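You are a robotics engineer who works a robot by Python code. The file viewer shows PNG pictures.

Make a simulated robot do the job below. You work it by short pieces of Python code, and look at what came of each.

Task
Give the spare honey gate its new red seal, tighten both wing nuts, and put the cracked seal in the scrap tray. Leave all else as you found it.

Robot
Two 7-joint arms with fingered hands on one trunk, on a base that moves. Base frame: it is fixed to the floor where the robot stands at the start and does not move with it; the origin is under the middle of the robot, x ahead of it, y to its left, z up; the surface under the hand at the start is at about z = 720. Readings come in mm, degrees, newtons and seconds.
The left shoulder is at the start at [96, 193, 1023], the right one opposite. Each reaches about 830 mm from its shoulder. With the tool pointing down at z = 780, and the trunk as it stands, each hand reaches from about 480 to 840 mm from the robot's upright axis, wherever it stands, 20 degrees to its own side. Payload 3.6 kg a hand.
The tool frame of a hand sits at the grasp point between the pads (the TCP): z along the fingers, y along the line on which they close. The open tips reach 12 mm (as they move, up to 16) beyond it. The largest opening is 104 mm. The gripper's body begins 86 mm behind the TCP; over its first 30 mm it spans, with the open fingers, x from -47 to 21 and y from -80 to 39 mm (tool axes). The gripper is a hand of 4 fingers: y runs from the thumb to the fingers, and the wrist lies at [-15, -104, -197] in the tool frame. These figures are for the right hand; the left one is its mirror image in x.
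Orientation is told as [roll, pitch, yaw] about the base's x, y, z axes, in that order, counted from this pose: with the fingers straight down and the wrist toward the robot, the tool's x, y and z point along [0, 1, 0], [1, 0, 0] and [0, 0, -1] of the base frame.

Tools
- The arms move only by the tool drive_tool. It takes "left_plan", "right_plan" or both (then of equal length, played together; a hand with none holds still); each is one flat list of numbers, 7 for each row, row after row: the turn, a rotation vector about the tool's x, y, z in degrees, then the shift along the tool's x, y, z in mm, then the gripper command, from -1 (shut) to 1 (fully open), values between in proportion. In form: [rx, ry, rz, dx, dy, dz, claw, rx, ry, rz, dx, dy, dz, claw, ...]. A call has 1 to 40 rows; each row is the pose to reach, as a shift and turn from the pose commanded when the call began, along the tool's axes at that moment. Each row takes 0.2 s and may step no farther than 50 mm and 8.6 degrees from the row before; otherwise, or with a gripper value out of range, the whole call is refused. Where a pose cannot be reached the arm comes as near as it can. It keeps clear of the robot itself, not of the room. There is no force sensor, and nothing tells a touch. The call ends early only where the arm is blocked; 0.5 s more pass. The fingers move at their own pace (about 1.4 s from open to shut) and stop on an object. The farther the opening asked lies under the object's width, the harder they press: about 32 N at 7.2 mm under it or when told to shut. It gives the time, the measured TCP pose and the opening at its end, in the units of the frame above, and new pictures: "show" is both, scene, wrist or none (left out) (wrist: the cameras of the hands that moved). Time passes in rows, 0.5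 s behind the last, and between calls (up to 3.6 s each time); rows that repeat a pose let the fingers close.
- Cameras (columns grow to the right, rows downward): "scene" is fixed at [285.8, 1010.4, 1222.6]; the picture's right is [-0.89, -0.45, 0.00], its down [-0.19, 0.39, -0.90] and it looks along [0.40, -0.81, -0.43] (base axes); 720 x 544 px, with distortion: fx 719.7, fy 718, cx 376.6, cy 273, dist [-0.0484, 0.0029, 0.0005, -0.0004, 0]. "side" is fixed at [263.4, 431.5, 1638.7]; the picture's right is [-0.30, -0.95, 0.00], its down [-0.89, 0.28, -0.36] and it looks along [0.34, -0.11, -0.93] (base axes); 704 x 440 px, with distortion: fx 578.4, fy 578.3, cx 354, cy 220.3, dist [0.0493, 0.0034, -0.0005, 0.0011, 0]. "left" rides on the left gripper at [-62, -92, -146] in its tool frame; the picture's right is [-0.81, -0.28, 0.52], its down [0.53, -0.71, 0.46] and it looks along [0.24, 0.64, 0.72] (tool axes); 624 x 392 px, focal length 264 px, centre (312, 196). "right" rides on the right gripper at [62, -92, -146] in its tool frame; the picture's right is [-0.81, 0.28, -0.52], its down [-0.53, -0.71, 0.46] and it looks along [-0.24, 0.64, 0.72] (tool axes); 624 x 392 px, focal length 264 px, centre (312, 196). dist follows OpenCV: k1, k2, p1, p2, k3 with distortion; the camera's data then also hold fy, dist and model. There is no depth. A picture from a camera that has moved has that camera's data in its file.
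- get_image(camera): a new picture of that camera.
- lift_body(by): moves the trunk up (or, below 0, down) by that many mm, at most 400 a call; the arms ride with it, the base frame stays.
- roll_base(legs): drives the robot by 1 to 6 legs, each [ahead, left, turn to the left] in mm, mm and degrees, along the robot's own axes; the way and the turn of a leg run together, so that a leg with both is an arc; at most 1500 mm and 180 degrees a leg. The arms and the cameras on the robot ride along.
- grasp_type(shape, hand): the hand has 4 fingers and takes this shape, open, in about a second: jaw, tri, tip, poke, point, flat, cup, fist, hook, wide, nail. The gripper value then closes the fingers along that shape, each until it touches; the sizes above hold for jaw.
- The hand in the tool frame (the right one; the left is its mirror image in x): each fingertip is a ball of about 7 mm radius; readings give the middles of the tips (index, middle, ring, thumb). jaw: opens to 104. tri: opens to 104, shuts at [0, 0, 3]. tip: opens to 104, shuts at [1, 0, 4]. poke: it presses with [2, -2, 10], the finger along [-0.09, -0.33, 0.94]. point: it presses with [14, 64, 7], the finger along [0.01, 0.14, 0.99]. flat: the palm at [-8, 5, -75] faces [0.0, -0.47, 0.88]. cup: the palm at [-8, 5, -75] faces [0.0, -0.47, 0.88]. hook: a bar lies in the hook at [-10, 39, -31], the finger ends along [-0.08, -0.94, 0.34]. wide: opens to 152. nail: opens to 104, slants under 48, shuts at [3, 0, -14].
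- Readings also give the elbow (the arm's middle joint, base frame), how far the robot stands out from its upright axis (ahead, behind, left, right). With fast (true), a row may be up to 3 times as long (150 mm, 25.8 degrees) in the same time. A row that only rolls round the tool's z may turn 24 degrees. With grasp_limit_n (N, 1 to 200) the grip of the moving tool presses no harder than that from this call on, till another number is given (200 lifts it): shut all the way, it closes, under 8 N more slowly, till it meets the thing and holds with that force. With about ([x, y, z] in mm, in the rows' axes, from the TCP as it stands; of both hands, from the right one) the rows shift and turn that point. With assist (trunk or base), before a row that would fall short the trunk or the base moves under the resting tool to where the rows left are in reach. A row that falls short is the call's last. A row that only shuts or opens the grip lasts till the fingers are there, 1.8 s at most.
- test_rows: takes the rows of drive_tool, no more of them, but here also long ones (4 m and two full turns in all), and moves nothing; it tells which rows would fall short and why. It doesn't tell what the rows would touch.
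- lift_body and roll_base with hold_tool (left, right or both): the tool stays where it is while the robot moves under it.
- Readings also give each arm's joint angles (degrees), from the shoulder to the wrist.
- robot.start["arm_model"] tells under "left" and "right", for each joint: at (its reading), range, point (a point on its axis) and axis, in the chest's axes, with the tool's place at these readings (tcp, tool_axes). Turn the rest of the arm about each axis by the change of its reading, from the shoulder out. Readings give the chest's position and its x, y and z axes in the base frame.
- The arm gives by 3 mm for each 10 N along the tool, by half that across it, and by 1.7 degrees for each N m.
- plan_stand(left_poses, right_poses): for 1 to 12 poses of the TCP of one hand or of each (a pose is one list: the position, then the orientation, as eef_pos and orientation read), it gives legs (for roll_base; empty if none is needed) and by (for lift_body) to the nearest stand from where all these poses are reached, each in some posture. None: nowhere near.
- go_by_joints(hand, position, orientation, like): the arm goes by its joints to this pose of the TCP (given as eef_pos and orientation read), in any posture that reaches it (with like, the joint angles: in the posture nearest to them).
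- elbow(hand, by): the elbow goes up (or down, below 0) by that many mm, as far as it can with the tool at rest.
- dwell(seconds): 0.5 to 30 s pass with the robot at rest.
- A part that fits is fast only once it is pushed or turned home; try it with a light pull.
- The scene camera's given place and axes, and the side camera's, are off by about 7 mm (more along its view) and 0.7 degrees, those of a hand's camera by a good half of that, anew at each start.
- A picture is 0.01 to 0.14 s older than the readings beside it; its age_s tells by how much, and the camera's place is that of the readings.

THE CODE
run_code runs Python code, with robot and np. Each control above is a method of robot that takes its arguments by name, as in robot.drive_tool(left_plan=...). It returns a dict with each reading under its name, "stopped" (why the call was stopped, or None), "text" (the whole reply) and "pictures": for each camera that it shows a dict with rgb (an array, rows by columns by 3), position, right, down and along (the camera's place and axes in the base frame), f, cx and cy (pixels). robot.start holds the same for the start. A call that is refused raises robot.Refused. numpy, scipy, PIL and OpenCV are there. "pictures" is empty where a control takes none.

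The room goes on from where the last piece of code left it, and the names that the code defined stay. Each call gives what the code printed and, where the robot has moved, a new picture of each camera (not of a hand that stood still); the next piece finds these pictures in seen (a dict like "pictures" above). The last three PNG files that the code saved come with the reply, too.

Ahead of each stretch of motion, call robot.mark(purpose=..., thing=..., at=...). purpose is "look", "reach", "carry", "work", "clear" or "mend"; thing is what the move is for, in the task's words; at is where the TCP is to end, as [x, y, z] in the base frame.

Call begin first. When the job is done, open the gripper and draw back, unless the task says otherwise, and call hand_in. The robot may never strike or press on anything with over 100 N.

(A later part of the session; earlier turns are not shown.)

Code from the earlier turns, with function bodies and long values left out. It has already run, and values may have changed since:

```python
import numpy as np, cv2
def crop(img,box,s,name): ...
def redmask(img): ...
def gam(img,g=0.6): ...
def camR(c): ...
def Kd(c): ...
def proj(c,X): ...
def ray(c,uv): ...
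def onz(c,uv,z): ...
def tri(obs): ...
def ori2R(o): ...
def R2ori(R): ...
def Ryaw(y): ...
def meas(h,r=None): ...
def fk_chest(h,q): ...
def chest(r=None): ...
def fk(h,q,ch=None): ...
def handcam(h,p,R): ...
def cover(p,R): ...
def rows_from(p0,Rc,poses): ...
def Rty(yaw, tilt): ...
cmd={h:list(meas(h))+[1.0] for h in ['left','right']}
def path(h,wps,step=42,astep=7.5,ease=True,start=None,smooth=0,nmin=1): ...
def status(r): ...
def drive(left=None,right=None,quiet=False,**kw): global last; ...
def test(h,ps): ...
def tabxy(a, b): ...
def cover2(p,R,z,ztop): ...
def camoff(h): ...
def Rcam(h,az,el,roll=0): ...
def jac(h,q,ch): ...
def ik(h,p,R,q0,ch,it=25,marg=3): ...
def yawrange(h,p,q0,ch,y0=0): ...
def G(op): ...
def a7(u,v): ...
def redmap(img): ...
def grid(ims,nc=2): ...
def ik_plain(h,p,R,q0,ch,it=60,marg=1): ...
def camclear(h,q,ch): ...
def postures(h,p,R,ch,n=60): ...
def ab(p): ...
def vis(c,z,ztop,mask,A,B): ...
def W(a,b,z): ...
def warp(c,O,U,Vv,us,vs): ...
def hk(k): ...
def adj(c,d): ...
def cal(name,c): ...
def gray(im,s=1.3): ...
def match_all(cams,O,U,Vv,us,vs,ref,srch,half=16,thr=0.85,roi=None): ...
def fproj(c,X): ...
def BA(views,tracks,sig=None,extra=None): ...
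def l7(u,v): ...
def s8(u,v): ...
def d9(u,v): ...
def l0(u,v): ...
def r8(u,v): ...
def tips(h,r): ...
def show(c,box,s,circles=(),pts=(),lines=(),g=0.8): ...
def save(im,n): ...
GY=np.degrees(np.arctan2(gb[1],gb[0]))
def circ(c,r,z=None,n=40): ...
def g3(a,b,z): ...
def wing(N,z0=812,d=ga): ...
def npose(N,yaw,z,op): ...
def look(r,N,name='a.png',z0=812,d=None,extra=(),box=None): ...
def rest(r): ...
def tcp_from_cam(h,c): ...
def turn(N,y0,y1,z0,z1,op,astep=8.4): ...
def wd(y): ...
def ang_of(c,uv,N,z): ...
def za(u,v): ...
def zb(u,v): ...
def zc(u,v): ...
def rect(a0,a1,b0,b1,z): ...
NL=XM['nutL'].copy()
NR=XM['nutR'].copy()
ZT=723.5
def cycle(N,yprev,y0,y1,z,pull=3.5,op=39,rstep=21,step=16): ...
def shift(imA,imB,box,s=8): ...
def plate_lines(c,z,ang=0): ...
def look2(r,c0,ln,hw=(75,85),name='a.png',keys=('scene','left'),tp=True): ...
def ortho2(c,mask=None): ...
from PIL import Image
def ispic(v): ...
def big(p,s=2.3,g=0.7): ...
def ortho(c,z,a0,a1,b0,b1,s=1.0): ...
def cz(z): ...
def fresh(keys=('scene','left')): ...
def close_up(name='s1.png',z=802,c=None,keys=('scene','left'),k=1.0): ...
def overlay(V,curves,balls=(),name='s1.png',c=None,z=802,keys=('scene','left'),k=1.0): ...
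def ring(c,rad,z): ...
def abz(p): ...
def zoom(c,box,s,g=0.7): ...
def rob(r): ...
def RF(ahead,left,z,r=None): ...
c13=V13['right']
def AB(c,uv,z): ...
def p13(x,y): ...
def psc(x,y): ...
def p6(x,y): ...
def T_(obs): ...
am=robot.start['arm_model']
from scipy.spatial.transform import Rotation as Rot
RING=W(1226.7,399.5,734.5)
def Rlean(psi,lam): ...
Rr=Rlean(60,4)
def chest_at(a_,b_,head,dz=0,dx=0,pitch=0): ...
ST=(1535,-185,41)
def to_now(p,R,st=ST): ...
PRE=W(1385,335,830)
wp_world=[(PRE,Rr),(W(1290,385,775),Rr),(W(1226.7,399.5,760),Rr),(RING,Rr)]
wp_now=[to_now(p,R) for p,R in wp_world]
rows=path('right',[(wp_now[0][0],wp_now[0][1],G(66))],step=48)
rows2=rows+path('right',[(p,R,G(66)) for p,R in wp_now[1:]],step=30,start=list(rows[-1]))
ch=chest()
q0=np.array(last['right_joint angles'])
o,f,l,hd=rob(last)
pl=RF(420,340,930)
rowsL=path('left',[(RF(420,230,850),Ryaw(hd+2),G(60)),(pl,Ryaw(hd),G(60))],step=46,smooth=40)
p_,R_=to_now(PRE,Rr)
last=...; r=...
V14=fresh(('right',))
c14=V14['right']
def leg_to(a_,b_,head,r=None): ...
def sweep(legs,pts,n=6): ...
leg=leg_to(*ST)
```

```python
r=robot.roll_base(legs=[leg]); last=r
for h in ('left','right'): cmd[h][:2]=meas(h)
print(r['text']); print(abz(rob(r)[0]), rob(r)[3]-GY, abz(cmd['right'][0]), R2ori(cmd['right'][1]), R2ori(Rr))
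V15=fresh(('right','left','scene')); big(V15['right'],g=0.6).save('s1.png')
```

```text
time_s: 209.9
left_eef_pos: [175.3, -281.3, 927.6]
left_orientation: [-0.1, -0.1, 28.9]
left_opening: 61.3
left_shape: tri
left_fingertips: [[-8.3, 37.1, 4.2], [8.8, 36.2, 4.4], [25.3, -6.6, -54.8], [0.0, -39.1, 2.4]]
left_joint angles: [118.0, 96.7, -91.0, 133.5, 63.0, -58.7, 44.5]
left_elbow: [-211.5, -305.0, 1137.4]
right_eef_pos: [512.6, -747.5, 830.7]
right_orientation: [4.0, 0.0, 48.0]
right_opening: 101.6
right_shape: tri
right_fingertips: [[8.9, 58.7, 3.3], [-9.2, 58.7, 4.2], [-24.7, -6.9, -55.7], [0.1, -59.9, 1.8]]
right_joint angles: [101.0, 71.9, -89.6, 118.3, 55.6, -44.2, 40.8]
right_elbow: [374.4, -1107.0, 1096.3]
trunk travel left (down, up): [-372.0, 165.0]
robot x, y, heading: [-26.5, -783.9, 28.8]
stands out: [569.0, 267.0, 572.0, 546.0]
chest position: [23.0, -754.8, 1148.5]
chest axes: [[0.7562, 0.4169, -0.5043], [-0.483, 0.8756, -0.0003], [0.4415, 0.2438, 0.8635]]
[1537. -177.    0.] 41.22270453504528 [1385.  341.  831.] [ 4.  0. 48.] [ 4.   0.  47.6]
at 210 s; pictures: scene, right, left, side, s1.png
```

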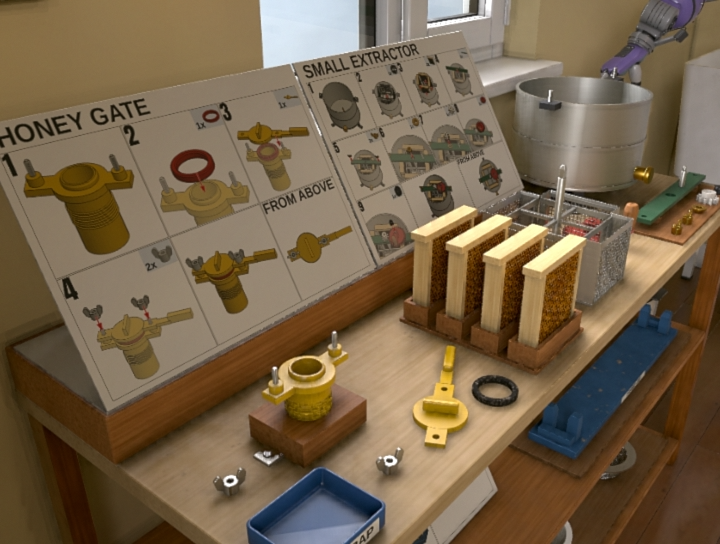

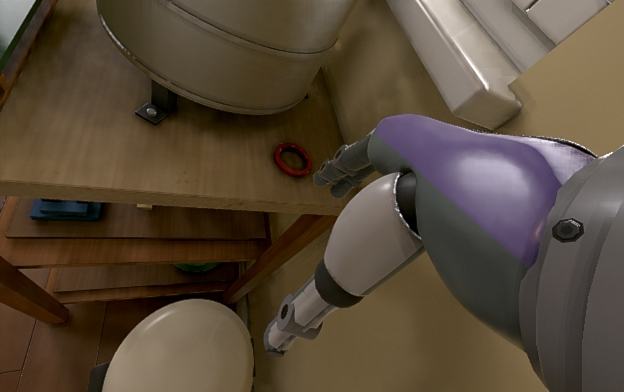

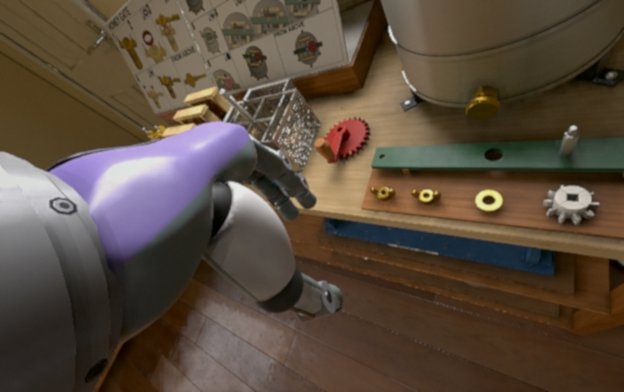

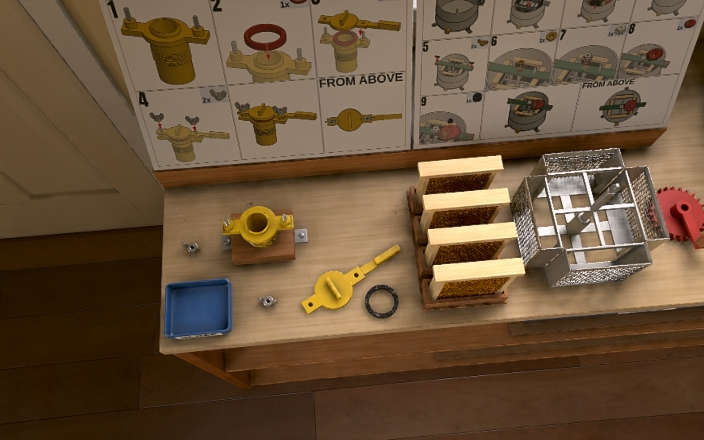

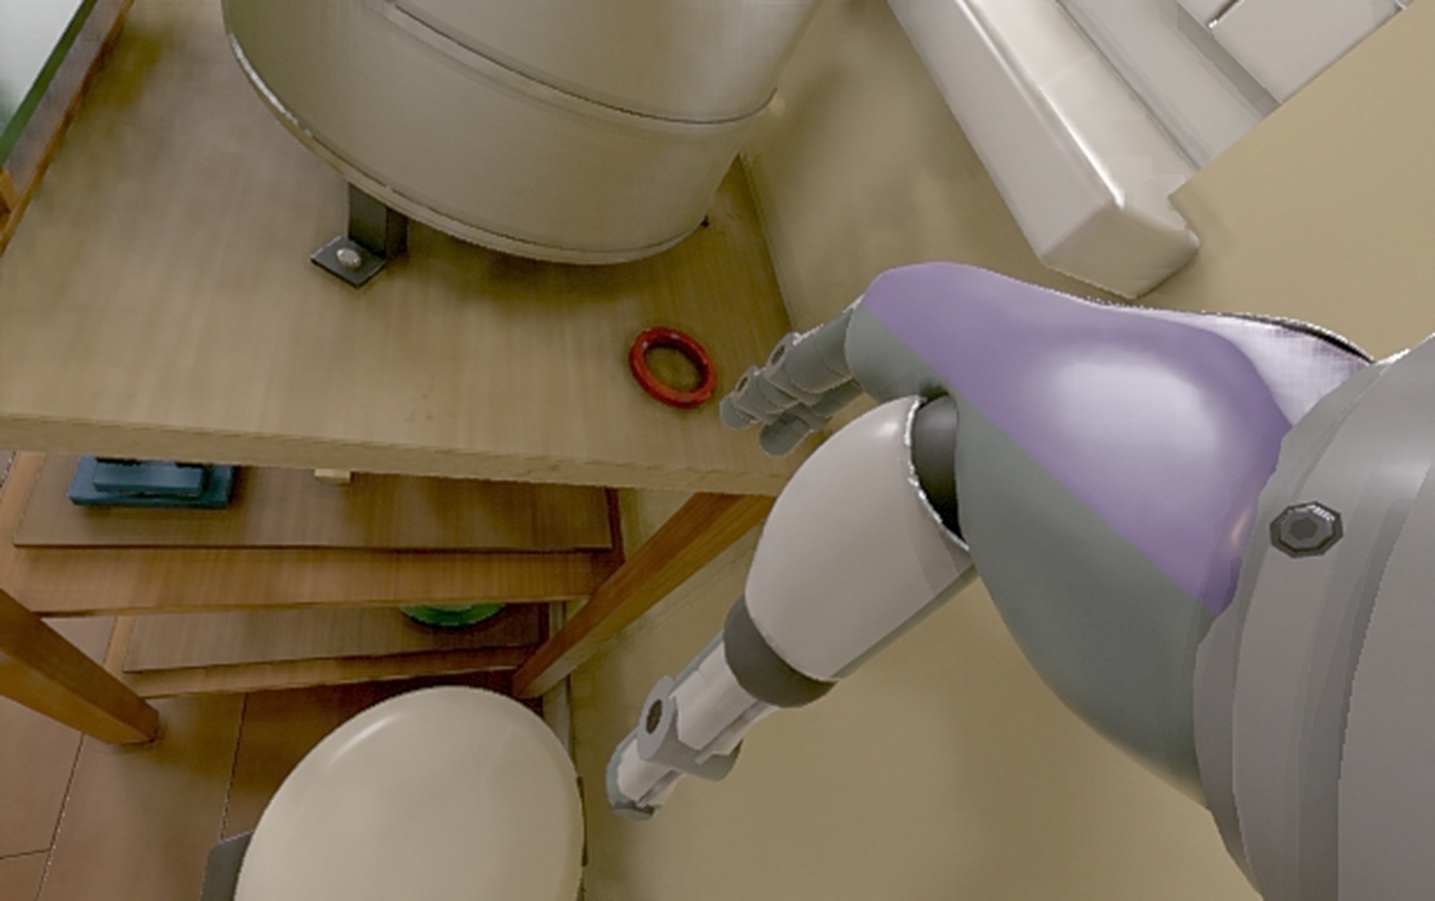

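```python
c15=V15['right']
import cv2
from scipy.optimize import least_squares
def redmask(img):
    f=img.astype(float); return (f[...,0]-np.maximum(f[...,1],f[...,2]))/(f.sum(-1)+20)
def ring_sil(c,cen,Rm=np.eye(3),Ro=26.5,Ri=20.5,h=8,rr=1.8,ss=4,box=None):
    # rendered silhouette of a rounded ring (cen = centre of its mid-plane)
    x0,y0,x1,y1=box; m=np.zeros(((y1-y0)*ss,(x1-x0)*ss),np.uint8)
    prof=[(Ro,-h/2+rr),(Ro,h/2-rr),(Ro-rr*0.3,h/2-rr*0.3),(Ro-rr,h/2),(Ri+rr,h/2),(Ri+rr*0.3,h/2-rr*0.3),(Ri,h/2-rr),(Ri,-h/2+rr),(Ri+rr*0.3,-h/2+rr*0.3),(Ri+rr,-h/2),(Ro-rr,-h/2),(Ro-rr*0.3,-h/2+rr*0.3)]
    t=np.linspace(0,2*np.pi,49)
    X=np.array([[(r_*np.cos(a),r_*np.sin(a),z_) for r_,z_ in prof] for a in t]).reshape(-1,3)@Rm.T+cen
    uv=((np.array(proj(c,X)).reshape(len(t),len(prof),2)-[x0,y0]+0.5)*ss-0.5)
    for i in range(len(t)-1):
        hull=cv2.convexHull((np.vstack([uv[i],uv[i+1]])*16).round().astype(np.int32))
        cv2.fillConvexPoly(m,hull,255,cv2.LINE_AA,4)
    return cv2.resize(m,(x1-x0,y1-y0),interpolation=cv2.INTER_AREA)/255.
def fit_red(c,cen,freez=False,half=None):
    u=np.array(proj(c,cen)).ravel(); d=np.linalg.norm(cen-np.array(c['position']))
    half=half or int(c['f']*45/d)+4
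    box=(int(u[0])-half,int(u[1])-half,int(u[0])+half,int(u[1])+half)
    m=redmask(c['rgb'])[box[1]:box[3],box[0]:box[2]]
    lo,hi=np.percentile(m,40),np.percentile(m,93); m=np.clip((m-lo)/(hi-lo)*1.3-0.15,0,1)
    mb=cv2.GaussianBlur(m,(0,0),0.9)
    def res(x):
        p=cen+np.r_[x[:2],x[2] if freez else 0]
        return (cv2.GaussianBlur(ring_sil(c,p,box=box),(0,0),1.1)-mb).ravel()
    from scipy.optimize import minimize
    best=minimize(lambda x:(res(x)**2).sum(),np.zeros(3 if freez else 2),method='Nelder-Mead',options=dict(initial_simplex=np.vstack([np.zeros(3 if freez else 2),3*np.eye(3 if freez else 2)]),xatol=0.05,fatol=1e-3))
    x=best.x; return cen+np.r_[x[:2],x[2] if freez else 0],best.fun
g0=np.array(onz(c15,(672/2.3-0.3,367/2.3-0.3),727.5)).ravel()
p15,e=fit_red(c15,g0); print(np.round(ab(g0),1),np.round(ab(p15),1),e)
print('free z',np.round(ab(fit_red(c15,p15,True)[0]),1))
def q15(x,y): return np.array([x,y])/2.3-0.28
print('sill top',T_([(c15,q15(1120,200)),(c13,p13(1030,425))]),'bottom',T_([(c15,q15(1038,260)),(c13,p13(1013,476))]),'wall bottom',AB(c15,q15(1135,297),905))
print('foot bolt',T_([(c15,q15(349,258)),(c13,p13(397,835))]))
P_=np.array([AB(c15,q15(*q),752)[:2] for q in ((240,65),(300,140),(400,212),(500,251),(600,265),(660,254))])
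print(P_, np.hypot(*(P_-[1082,303]).T))
print('bench edge',[AB(c15,q15(*q),ZT) for q in ((0,415),(400,441),(750,472))],'back',[AB(c15,q15(*q),ZT) for q in ((741,157),(790,320))])
print('tips px',np.round(np.array(proj(c15,np.array(tips('right',r))))*2.3))
overlay({'right':c15},[(ring(p15,26.5,729.5),'lime'),(ring(p15,20.5,729.5),'lime')],c=p15,z=727,keys=('right',),k=0.6)
```

```text
[1229.1  395.1  727.5] [1228.1  396.7  727.5] 23.122248324327085
free z [1229.1  396.   728.6]
sill top (array([1296.5,  459.5,  929.3]), [0.4, 0.1]) bottom (array([1297.1,  458.4,  900.8]), [3.0, 0.9]) wall bottom [1305.1  505.2  905. ]
foot bolt (array([1195.5,  231.5,  727.7]), [0.5, 0.2])
[[1112.3  179.4]
 [1153.2  207.6]
 [1184.2  250.4]
 [1194.4  295.2]
 [1187.1  347.4]
 [1165.5  386.1]] [127.3 119.  114.9 112.7 114.1 117.8]
bench edge [array([1294.5,  141.2,  723.5]), array([1291.7,  258.9,  723.5]), array([1292.8,  436. ,  723.5])] back [array([980.5, 500.5, 723.5]), array([1163.8,  500.5,  723.5])]
tips px [[741. 411.]
 [779. 439.]
 [928. 555.]
 [645. 774.]]
at 210 s; pictures: s1.png
```

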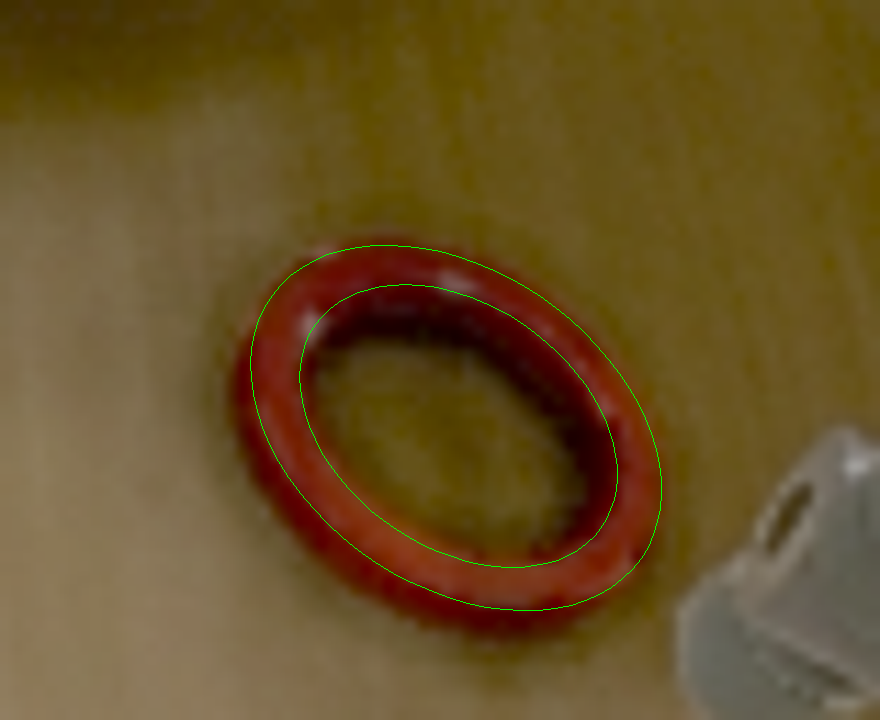

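```python
HV=W(1233,394.5,752)
rows=path('right',[(W(1320,358,785),Rr,G(74)),(W(1262,382,757),Rr,G(66)),(HV,Rr,G(66))],step=30,smooth=15)
print(len(rows),test('right',rows))
r=drive(right=rows)
print(r['right_fingertips'], abz(r['right_elbow']))
V16=fresh(('right','scene')); c16=V16['right']
p16,e=fit_red(c16,p15); print(np.round(ab(p16),1),e)
Tw=cmd['right'][0]+np.array(r['right_fingertips'])@cmd['right'][1].T
overlay(V16,[(ring(p16,26.5,729.5),'lime'),(ring(p16,20.5,729.5),'lime')],[(Tw[i],7,'cyan') for i in (0,1,3)],c=p16+[0,0,10],z=740,keys=('right',),k=1.5)
```

```text
8 every row is in reach
left [ 176.1 -280.8  926.6] [-0.1 -0.1 28.8] open 61.3 err [ 0.8  0.5 -1. ] [-0.  -0.  -0.1] q [118.0, 96.7, -91.1, 133.5, 62.9, -58.7, 44.5]
right [ 599.3 -607.7  749.5] [ 4.1  0.1 47.4] open 66.9 err [ 1.6  1.9 -2.5] [-0.   0.1 -0.2] q [98.2, 38.8, -90.4, 76.8, 59.8, -37.5, 32.9]
t 211.9 stopped None chest [23.1, -754.9, 1148.6] base [-26.2, -784.0, 28.8]
[[8.8, 40.1, 3.9], [-9.1, 40.0, 4.2], [-24.7, -6.9, -55.7], [0.1, -40.1, 3.2]] [1600.  301. 1041.]
[1226.7  396.8  727.5] 424.72085528409673
at 212 s; pictures: scene, right, side, s1.png
```

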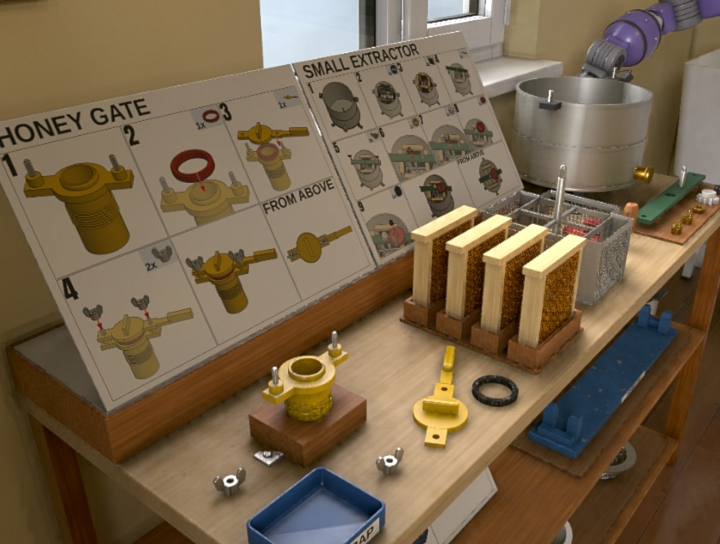

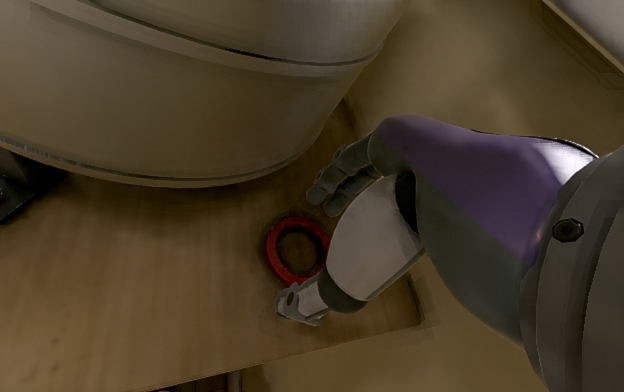

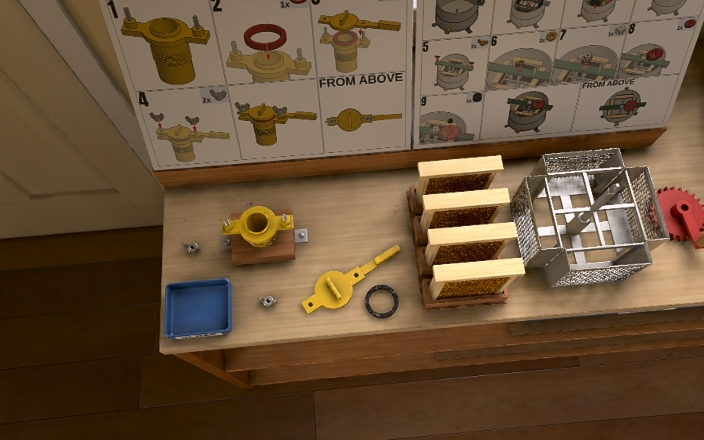

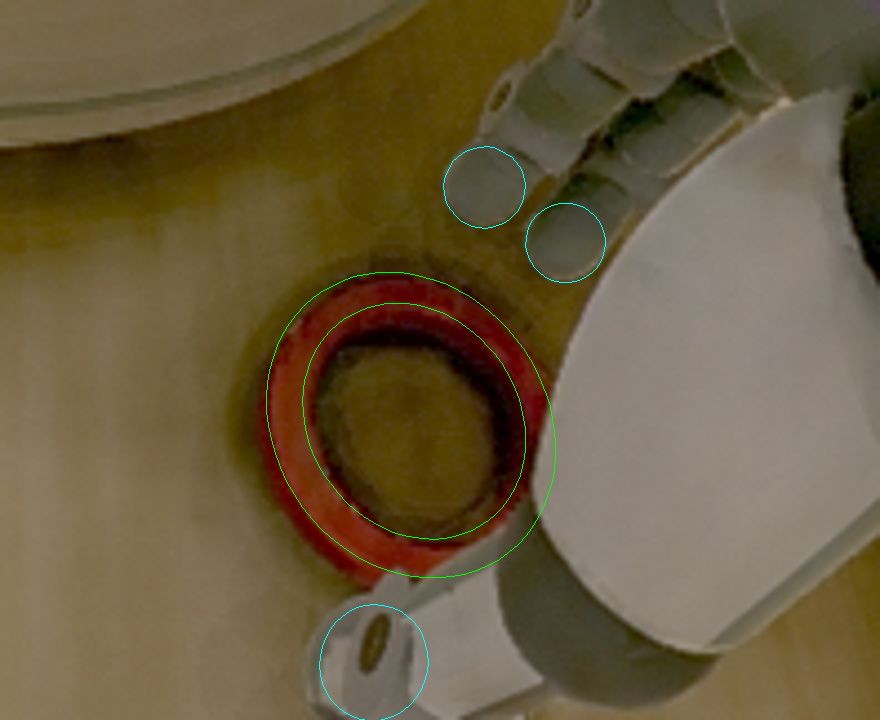

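```python
from scipy.optimize import minimize
def fit_red2(c,cen,freez=False,Rm=np.eye(3),thr=None):
    u=np.array(proj(c,cen)).ravel(); d=np.linalg.norm(cen-np.array(c['position']))
    half=int(c['f']*42/d)+4
    box=(int(u[0])-half,int(u[1])-half,int(u[0])+half,int(u[1])+half)
    img=c['rgb'][box[1]:box[3],box[0]:box[2]].astype(float)
    m=redmask(img)
    sat=(img.max(-1)-img.min(-1))/(img.max(-1)+5)
    hand=cv2.dilate((cv2.GaussianBlur(sat,(0,0),1)<0.42).astype(np.uint8),np.ones((3,3),np.uint8))>0
    wgt=~hand
    lo,hi=np.percentile(m[wgt],40),np.percentile(m[wgt],92); m=np.clip((m-lo)/(hi-lo)*1.4-0.2,0,1)
    mb=cv2.GaussianBlur(m,(0,0),0.8)
    n=3 if freez else 2
    f=lambda x:(((cv2.GaussianBlur(ring_sil(c,cen+np.r_[x[:2],x[2] if freez else 0],Rm,box=box),(0,0),1.0)-mb)*wgt)**2).sum()
    best=minimize(f,np.zeros(n),method='Nelder-Mead',options=dict(initial_simplex=np.vstack([np.zeros(n),2*np.eye(n)]),xatol=0.05,fatol=1e-3))
    x=best.x; p=cen+np.r_[x[:2],x[2] if freez else 0]
    dbg=np.dstack([mb,ring_sil(c,p,Rm,box=box),hand*0.6]); Image.fromarray((dbg*255).astype(np.uint8)).resize((700,700),Image.NEAREST).save('s2.png')
    return p,best.fun
pa,e=fit_red2(c16,p15); print(np.round(ab(pa),1),e)
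pb,e=fit_red2(c16,pa,True); print(np.round(ab(pb),1),e)
raw=robot.get_image(camera='right')['pictures']['right']
pm,Rm_=meas('right')
print('cam raw',raw['position'],'from reading',np.round(pm+Rm_@np.array([62,-92,-146.]),1),'from cmd',np.round(cmd['right'][0]+cmd['right'][1]@np.array([62,-92,-146.]),1))
print('in tool (reading)',np.round(Rm_.T@(pa-pm),1),np.round(Rm_.T@(pb-pm),1))
print(np.round(ab(pm),1))
```

```text
[1227.6  397.2  727.5] 175.33680294974278
[1227.5  397.3  727.2] 174.4283818522723
cam raw [ 497.  -641.8  902.3] from reading [ 499.4 -640.4  899.7] from cmd [ 497.5 -642.7  902. ]
in tool (reading) [-2.1  2.9 21.9] [-2.1  3.1 22.2]
[1229.8  395.3  749.5]
at 212 s; pictures: s2.png
```

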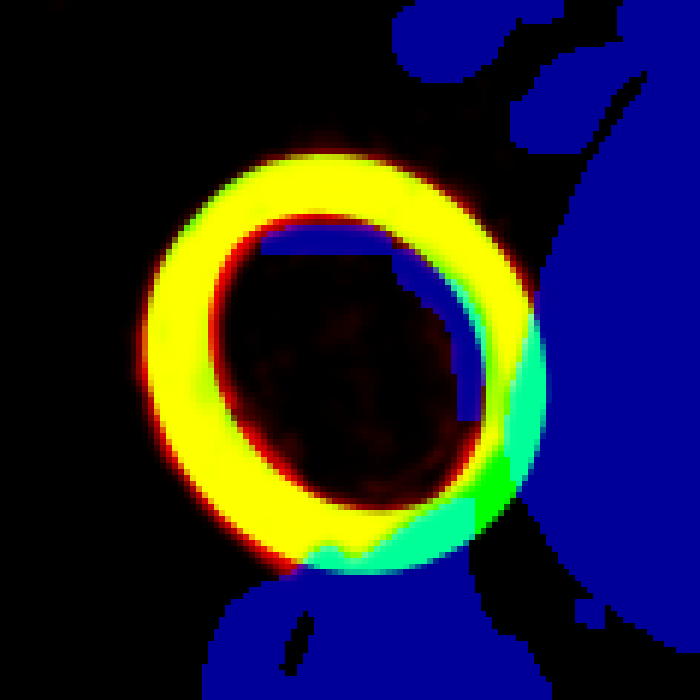

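```python
Rq=Rlean(60,1)
Cr=np.array([pa[0],pa[1],0])+1.0*np.r_[Rq[:2,1],0]
def rz(z): return Cr+np.array([0,0,z])
robot.mark(purpose='reach',thing='new red seal',at=rz(733.5).round(1).tolist())
rows=[(0.6*rz(748)+0.4*np.r_[HV[:2],748],Rlean(60,3),G(61)),(rz(742),Rlean(60,2),G(61)),(rz(736.5),Rq,G(61)),(rz(733.6),Rq,G(61)),(rz(733.5),Rq,G(61))]
rows+=[(rz(z),Rq,-1) for z in (733.5,733.5,733.7,734.0,734.2)]
r=drive(right=rows,grasp_limit_n=8)
print(r['right_fingertips'])
V17=fresh(('right',)); c17=V17['right']
pc,e=fit_red2(c17,pa,True); print(np.round(ab(pc),1),e, 'in tool',np.round(cmd['right'][1].T@(pc-cmd['right'][0]),1))
Tw=cmd['right'][0]+np.array(r['right_fingertips'])@cmd['right'][1].T
overlay(V17,[(ring(pa,26.5,729.5),'lime'),(ring(pa,20.5,729.5),'lime')],[(Tw[i],7,'cyan') for i in (0,1,3)],c=pa,z=730,keys=('right',),k=1.2)
```

```text
left [ 176.  -280.7  926.6] [-0.1 -0.1 28.9] open 61.3 err [ 0.7  0.6 -1. ] [0. 0. 0.] q [118.0, 96.7, -91.1, 133.5, 62.9, -58.7, 44.5]
right [ 601.5 -605.7  734.7] [ 0.8  0.1 47.5] open 46.0 err [-0.8 -0.5  0.5] [-0.2 -0.1 -0.1] q [96.9, 36.5, -90.9, 74.8, 54.5, -37.8, 35.2]
t 215.2 stopped None chest [23.2, -754.9, 1148.6] base [-26.2, -784.0, 28.8]
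[[9.3, 29.9, 4.3], [-9.5, 29.2, 4.2], [-25.8, -4.7, -64.6], [-0.7, -33.2, 2.8]]
[1226.4  398.1  724.8] 287.8934191518301 in tool [-0.3  0.5  9.4]
at 215 s; pictures: scene, right, side, s2.png, s1.png
```

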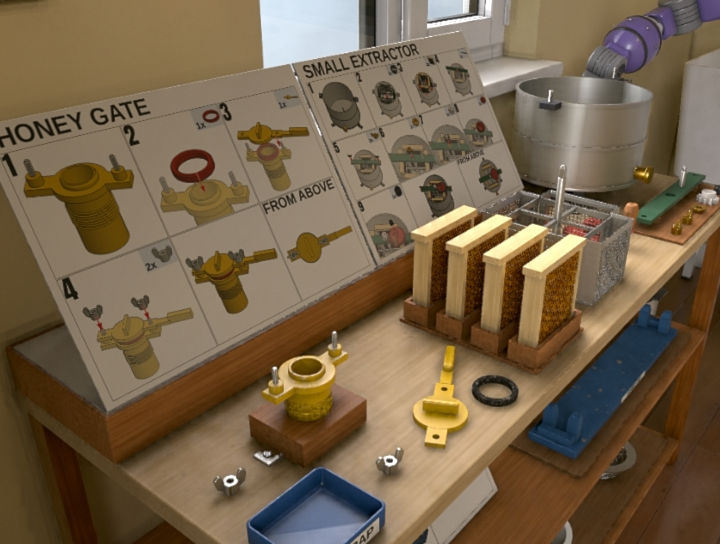

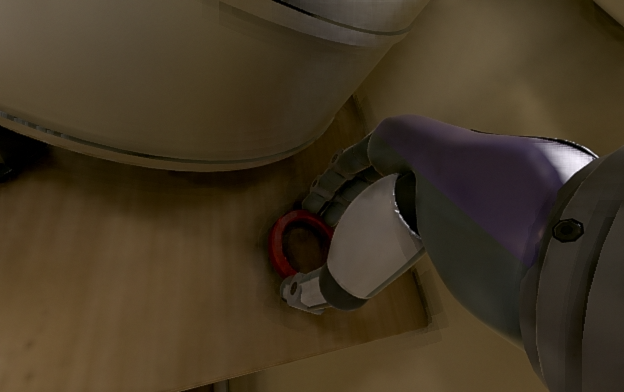

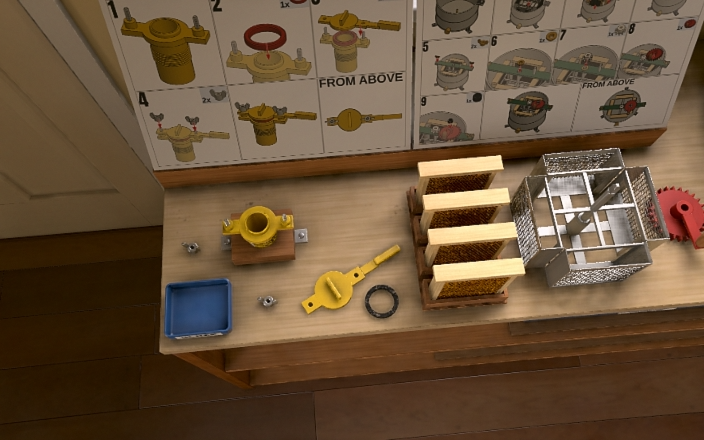

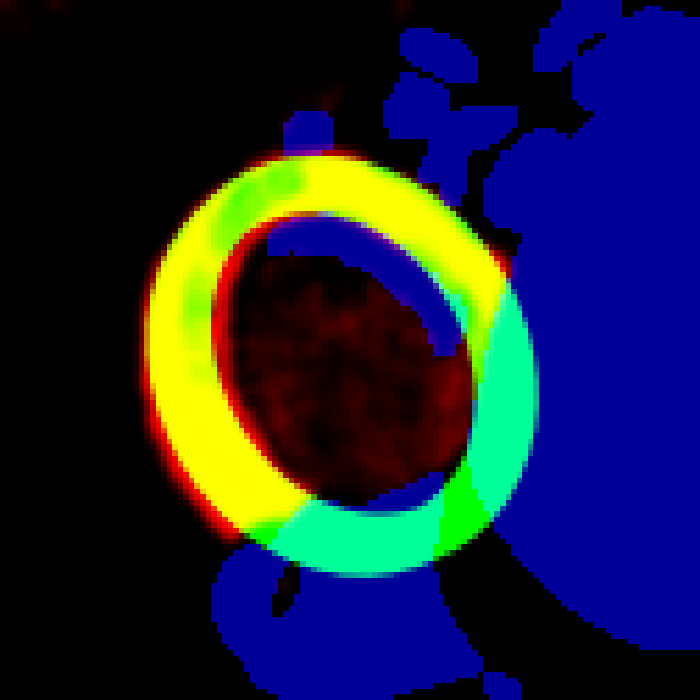

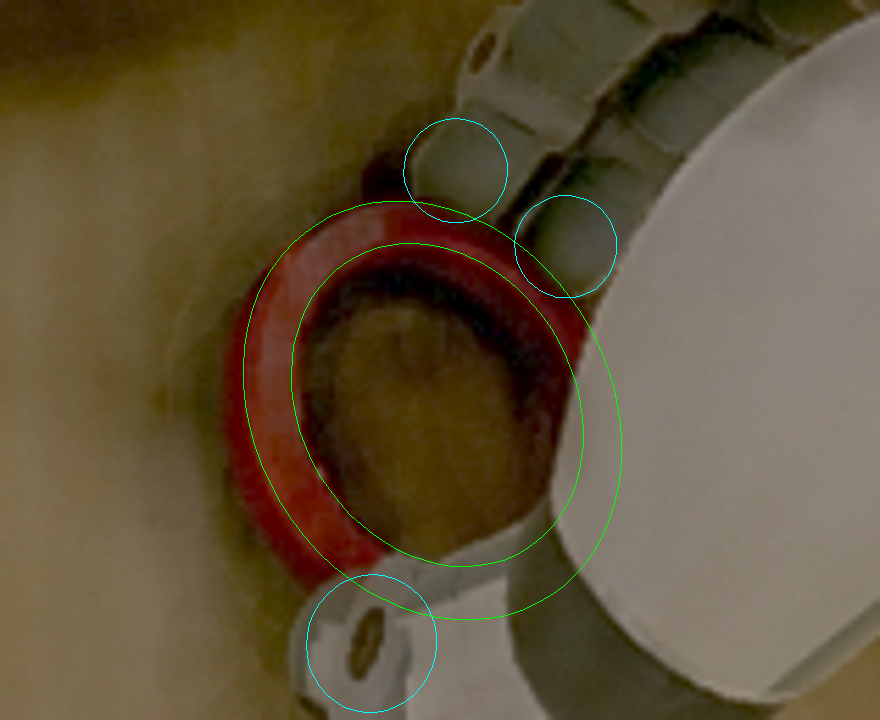

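```python
robot.mark(purpose='carry',thing='new red seal',at=[618.2,478.8,808])
rows=[(rz(735.5),Rq,-1),(rz(739),Rq,-1),(rz(745),Rq,-1),(W(1235,392,751),Rlean(60,2),-1),(W(1245,386,754),Rlean(60,2),-1)]
r=drive(right=rows)
print(r['right_fingertips'])
V18=fresh(('right',)); c18=V18['right']
p0,R0=cmd['right'][:2]
pc,e=fit_red2(c18,p0+R0@np.array([0,-1,7.]),True); print(np.round(ab(pc),1),e, 'in tool',np.round(R0.T@(pc-p0),1))
Tw=p0+np.array(r['right_fingertips'])@R0.T
overlay(V18,[(ring(pc,26.5,pc[2]+2),'lime'),(ring(pc,20.5,pc[2]+2),'lime')],[(Tw[i],7,'cyan') for i in (0,1,3)],c=pc,z=pc[2],keys=('right',),k=1.2)
```

```text
left [ 175.9 -280.8  926.8] [-0.1 -0.1 28.9] open 61.3 err [ 0.6  0.5 -0.8] [0. 0. 0.] q [118.1, 96.7, -90.9, 133.5, 63.2, -58.8, 44.4]
right [ 585.3 -619.8  754.1] [ 2.1  0.1 47.4] open 46.0 err [-1.5 -0.3  0.1] [-0.   0.1 -0.2] q [98.7, 41.7, -91.6, 83.5, 53.6, -39.9, 39.1]
t 216.6 stopped None chest [23.0, -754.7, 1147.6] base [-26.2, -784.0, 28.8]
[[9.3, 29.9, 4.3], [-9.5, 29.2, 4.2], [-25.5, -3.9, -64.9], [-0.7, -33.2, 2.8]]
[1245.4  384.9  743.4] 219.9383621863652 in tool [-0.3 -1.6 10.6]
at 217 s; pictures: scene, right, side, s2.png, s1.png
```

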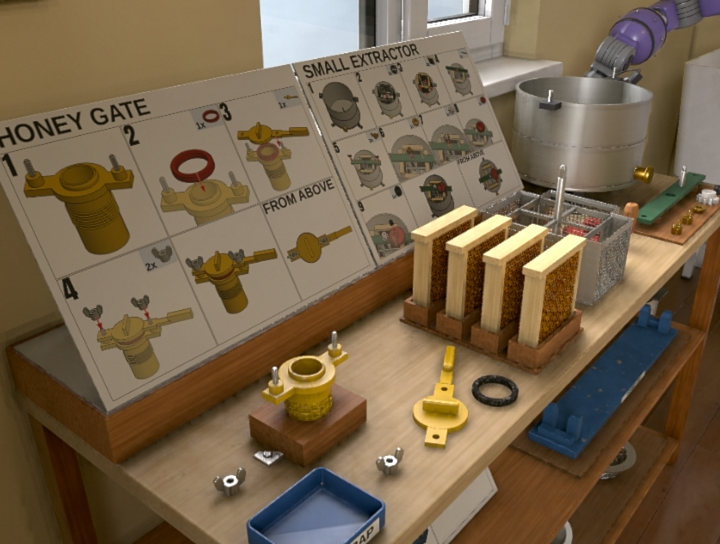

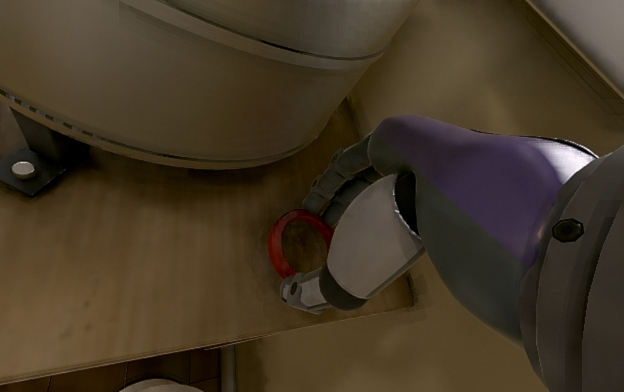

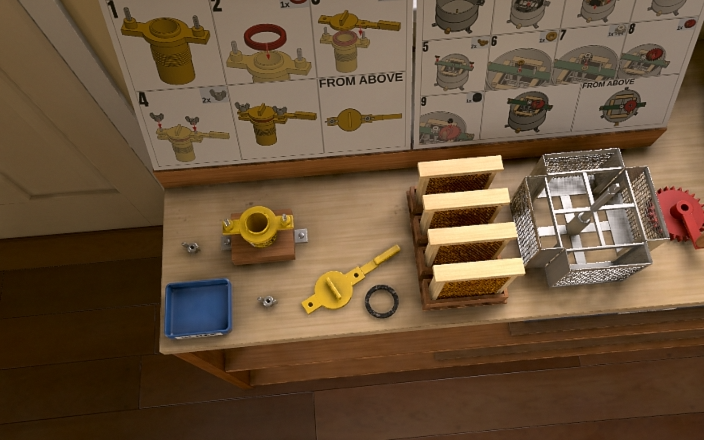

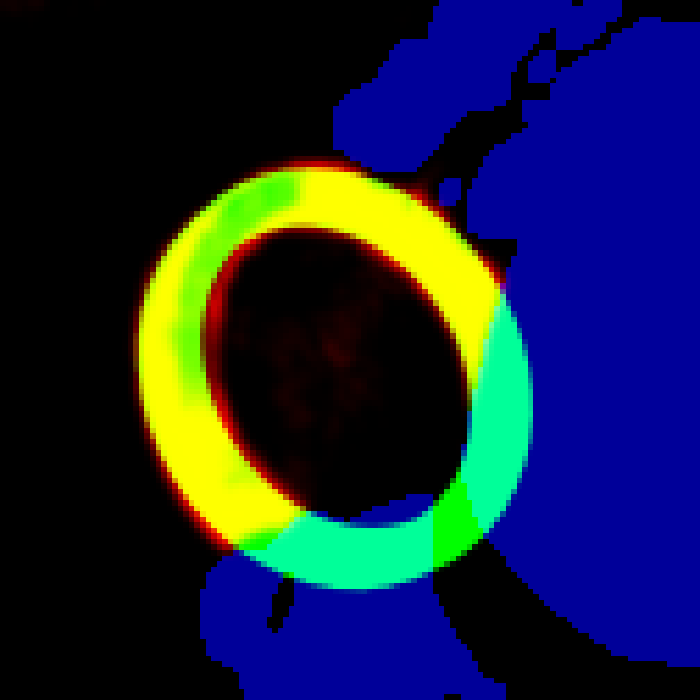

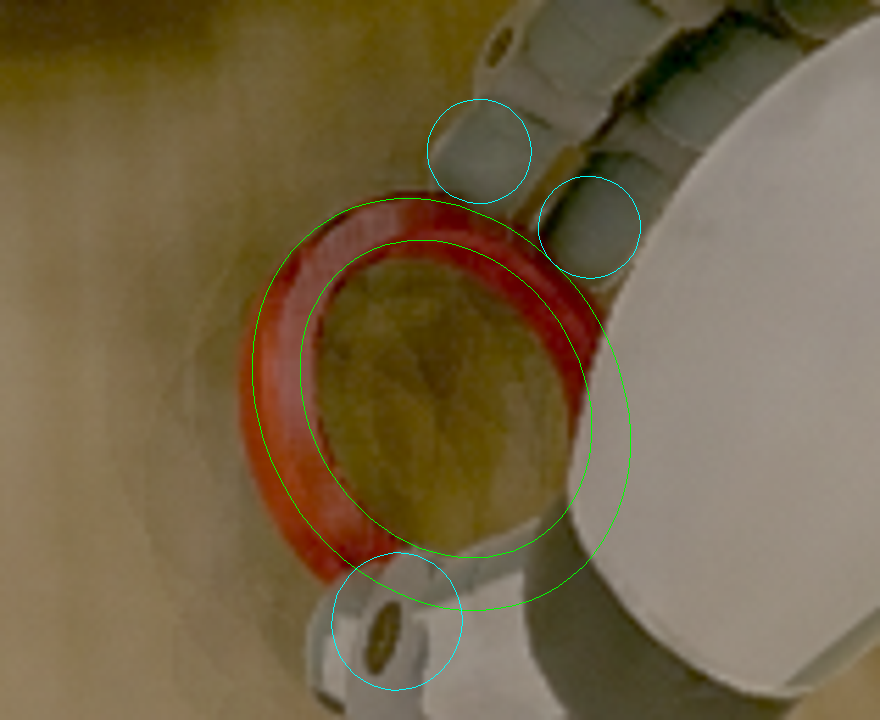

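```python
d=np.abs(c17['rgb'].astype(int)-c18['rgb'].astype(int))
Image.fromarray(np.dstack([redmask(c17['rgb']),redmask(c18['rgb']),0*redmask(c18['rgb'])]).clip(0,0.5).__mul__(510).astype(np.uint8)[195:300,250:350]).resize((700,735),Image.BICUBIC).save('s1.png')
LIMs=np.array(am['left']['range'])
def margin(q): return np.minimum(q-LIMs[:,0],LIMs[:,1]-q)
def chain(h,poses,q0,ch):
    q=np.array(q0,float); out=[]
    for p,R in poses:
        q,e=ik(h,p,R,q,ch); out.append((np.round(q),round(float(e),2)))
    return out
for st in ((486,-330,0),(370,-375,0),(340,-385,0),(370,-375,10)):
    ch=chest_at(*st); print('STAND',st)
    print(' ring R',chain('right',[(W(163,176,850),Ryaw(GY+45)),(W(163,176,808),Ryaw(GY+45))],[98,40,-91,83,54,-40,39],ch)[-1])
    for nm,N in (('NL',NL),('NR',NR)):
        for ys in (range(0,91,15),range(0,-121,-15)):
            o_=chain('left',[(np.array([N[0],N[1],825.]),Ryaw(GY+y)) for y in ys],[107,76,-93,114,50,-50,53],ch)
            print('  ',nm,list(ys)[-1],o_[-1])
    for nm,p,y in (('plate',W(275,80,740),-62),('plate up',W(275,80,850),-70),('PR',W(168,72,735),0),('PR up',W(168,72,860),0),('old',W(350,55,734),0),('old up',W(350,55,800),0),('tray',W(60,70,790),0)):
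        print('  ',nm,chain('left',[(p,Ryaw(GY+y))]*2,[107,76,-93,114,50,-50,53],ch)[-1])
```

```text
STAND (486, -330, 0)
 ring R (array([103., -20., -91.,  28., 104., -53., -47.]), 93.25)
   NL 90 (array([ 122.,   40., -117.,   69.,   93., -103.,  164.]), 0.0)
   NL -120 (array([105.,  69., -90.,  77., 125., -61., -80.]), 0.0)
   NR 90 (array([ 135.,   23., -144.,   72.,  119.,  -88.,  169.]), 1.51)
   NR -120 (array([108.,  66., -94.,  90., 118., -51., -64.]), 0.0)
   plate (array([  90.,   69., -101.,  129.,   15.,  -52.,   73.]), 0.0)
   plate up (array([105.,  78., -95., 139.,  42., -54.,  52.]), 0.0)
   PR (array([ 88.,  68., -98., 125.,  23., -86., 120.]), 0.0)
   PR up (array([106.,  75., -93., 138.,  41., -97., 112.]), 0.0)
   old (array([ 100.,   32., -113.,  123.,   38., -106.,  147.]), 0.0)
   old up (array([ 119.,   29., -120.,  131.,   54., -102.,  155.]), 0.0)
   tray (array([ 97.,  87., -98., 124.,  31., -72., 103.]), 0.0)
STAND (370, -375, 0)
 ring R (array([104., -17., -85.,  27., 108., -60., -60.]), 0.0)
   NL 90 (array([ 122.,   19., -124.,   52.,  106., -102.,  166.]), 0.0)
   NL -120 (array([107.,  57., -91.,  81., 117., -53., -63.]), 0.0)
   NR 90 (array([ 124.,    5., -133.,   46.,  120., -100.,  169.]), 0.0)
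   NR -120 (array([111.,  49., -97.,  87., 110., -46., -48.]), 0.0)
   plate (array([  93.,   45., -100.,  120.,   20.,  -66.,   78.]), 0.0)
   plate up (array([106.,  51., -94., 130.,  39., -68.,  66.]), 0.0)
   PR (array([ 92.,  44., -97., 116.,  30., -99., 126.]), 0.0)
   PR up (array([ 118.,   47., -104.,  129.,   51., -104.,  129.]), 0.0)
   old (array([ 103.,    9., -111.,  101.,   49., -103.,  147.]), 0.0)
   old up (array([ 119.,    7., -115.,  109.,   64., -100.,  152.]), 0.0)
   tray (array([ 97.,  66., -94., 124.,  33., -90., 113.]), 0.0)
STAND (340, -385, 0)
 ring R (array([104., -10., -85.,  33., 108., -60., -59.]), 0.0)
   NL 90 (array([ 121.,   13., -125.,   46.,  109., -103.,  165.]), 0.0)
   NL -120 (array([107.,  53., -92.,  80., 115., -52., -59.]), 0.0)
   NR 90 (array([ 119.,   -1., -129.,   34.,  116., -105.,  167.]), 0.0)
   NR -120 (array([111.,  45., -97.,  85., 108., -45., -44.]), 0.0)
   plate (array([ 94.,  39., -99., 116.,  21., -68.,  79.]), 0.0)
   plate up (array([107.,  45., -94., 127.,  39., -71.,  68.]), 0.0)
   PR (array([  93.,   39.,  -98.,  113.,   32., -101.,  127.]), 0.0)
   PR up (array([ 121.,   40., -108.,  125.,   55., -103.,  133.]), 0.0)
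   old (array([ 102.,    4., -109.,   95.,   49., -104.,  145.]), 0.0)
   old up (array([ 118.,    2., -114.,  102.,   66., -100.,  150.]), 0.0)
   tray (array([ 98.,  60., -94., 123.,  34., -94., 116.]), 0.0)
STAND (370, -375, 10)
 ring R (array([105.,   6., -87.,  53., 103., -54., -44.]), 0.0)
   NL 90 (array([ 115.,   -3., -119.,   25.,   99., -107.,  152.]), 0.0)
   NL -120 (array([107.,  40., -88.,  70., 115., -58., -64.]), 0.0)
   NR 90 (array([ 113.,  -16., -125.,   14.,  107., -109.,  154.]), 5.07)
   NR -120 (array([109.,  33., -92.,  76., 109., -51., -51.]), 0.0)
   plate (array([  95.,   33., -100.,  113.,   24.,  -64.,   72.]), 0.0)
   plate up (array([108.,  37., -94., 123.,  42., -67.,  61.]), 0.0)
   PR (array([ 93.,  32., -97., 109.,  29., -98., 119.]), 0.0)
   PR up (array([ 117.,   34., -102.,  121.,   51., -103.,  124.]), 0.0)
   old (array([  98.,   -0., -106.,   93.,   42., -105.,  136.]), 0.0)
   old up (array([ 116.,   -3., -112.,  100.,   61., -101.,  144.]), 0.0)
   tray (array([ 99.,  51., -93., 117.,  33., -92., 108.]), 0.0)
at 217 s; pictures: s1.png
```

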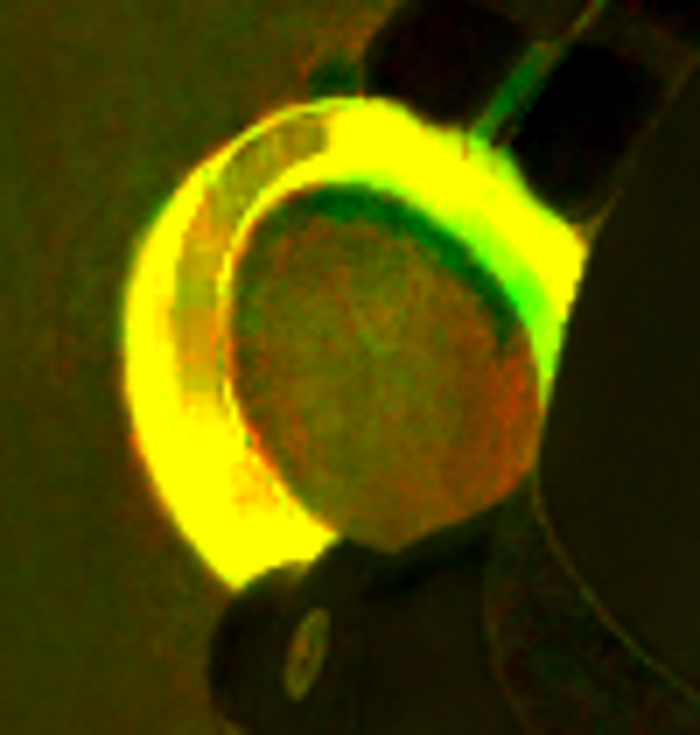

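```python
o,f,l,hd=rob(last)
Rt=Ryaw(hd+22)
pT=RF(465,-190,935); print(abz(pT))
rows=path('right',[(W(1320,352,785),Rlean(61,2),-1),(W(1372,305,860),Rt,-1),(pT,Rt,-1)],step=34,smooth=25)
print(len(rows),test('right',rows))
for p,R_,_ in rows: print(abz(p),'cam',abz(p+R_@np.array([62,-92,-146.])),'back',abz(p+R_@np.array([-47,10,-129.])))
r=drive(right=rows)
print(r['right_fingertips'])
ST2=(345,-362,2)
o,f,l,hd=rob(last)
leg1=leg_to(1300,-480,4)
fake={'robot x, y, heading':list(W(1300,-480,0)[:2])+[GY+4]}
leg2=leg_to(*ST2,r=fake); print(leg1,leg2)
sweep([leg1,leg2],[last['right_eef_pos'],last['right_elbow'],last['left_eef_pos'],last['left_elbow']],n=5)
```

```text
[1373.  298.  935.]
13 every row is in reach
[1250.  383.  756.] cam [1307.  292.  905.] back [1264.  434.  884.]
[1262.  378.  761.] cam [1331.  296.  910.] back [1269.  431.  888.]
[1273.  372.  766.] cam [1353.  301.  915.] back [1273.  427.  893.]
[1285.  367.  772.] cam [1373.  308.  921.] back [1278.  421.  898.]
[1299.  358.  783.] cam [1394.  312.  933.] back [1284.  412.  909.]
[1312.  348.  801.] cam [1412.  315.  951.] back [1291.  400.  927.]
[1324.  340.  814.] cam [1427.  321.  964.] back [1296.  390.  940.]
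[1336.  333.  826.] cam [1441.  313.  976.] back [1309.  380.  952.]
[1349.  323.  843.] cam [1455.  303.  992.] back [1322.  369.  970.]
[1363.  310.  868.] cam [1469.  290. 1016.] back [1336.  355.  995.]
[1372.  301.  898.] cam [1478.  281. 1046.] back [1344.  346. 1025.]
[1373.  299.  923.] cam [1479.  278. 1071.] back [1345.  343. 1050.]
[1373.  298.  935.] cam [1479.  277. 1083.] back [1345.  342. 1062.]
left [ 176.  -280.8  926.6] [-0.1 -0.1 28.8] open 61.3 err [ 0.7  0.5 -1. ] [ 1.1  1.7 47.5] q [117.9, 96.7, -91.2, 133.5, 62.9, -58.6, 44.5]
right [ 474.2 -725.5  935.4] [ 2.2 -0.1 98.3] open 44.6 err [1.4 1.  0.4] [ 0.7  2.2 47.5] q [111.9, 67.8, -81.1, 110.6, 107.7, -60.4, -31.3]
t 219.8 stopped None chest [23.2, -755.2, 1149.3] base [-26.2, -784.0, 28.8]
[[9.3, 29.9, 4.3], [-9.5, 29.2, 4.2], [-25.5, -3.9, -64.9], [0.4, -32.1, 2.5]]
[-190.87816840440934, 342.3465977530331, -37.22270453504528] [168.69495398454845, 947.0342323536814, -2.0]
base [1506. -249.] 34 [[1404, 244, 935], [1771, 197, 1121], [987, -92, 927], [1049, -475, 1140]]
base [1466. -316.] 26 [[1429, 186, 935], [1786, 92, 1121], [972, -93, 927], [984, -481, 1140]]
base [1418. -378.] 19 [[1446, 125, 935], [1788, -15, 1121], [957, -93, 927], [918, -479, 1140]]
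base [1362. -433.] 11 [[1455, 62, 935], [1776, -121, 1121], [941, -90, 927], [853, -468, 1140]]
base [1299. -480.] 4 [[1455, -1, 935], [1750, -224, 1121], [927, -86, 927], [790, -449, 1140]]
base [1108. -459.] 4 [[1267, 19, 935], [1561, -206, 1121], [738, -62, 927], [599, -424, 1140]]
base [ 917. -436.] 3 [[1080, 40, 935], [1372, -187, 1121], [550, -37, 927], [408, -398, 1140]]
base [ 726. -413.] 3 [[892, 62, 935], [1183, -167, 1121], [362, -11, 927], [218, -371, 1140]]
base [ 535. -388.] 2 [[705, 86, 935], [994, -145, 1121], [174, 16, 927], [27, -343, 1140]]
base [ 345. -362.] 2 [[518, 111, 935], [805, -122, 1121], [-14, 45, 927], [-163, -313, 1140]]
at 220 s; pictures: scene, right, side
```

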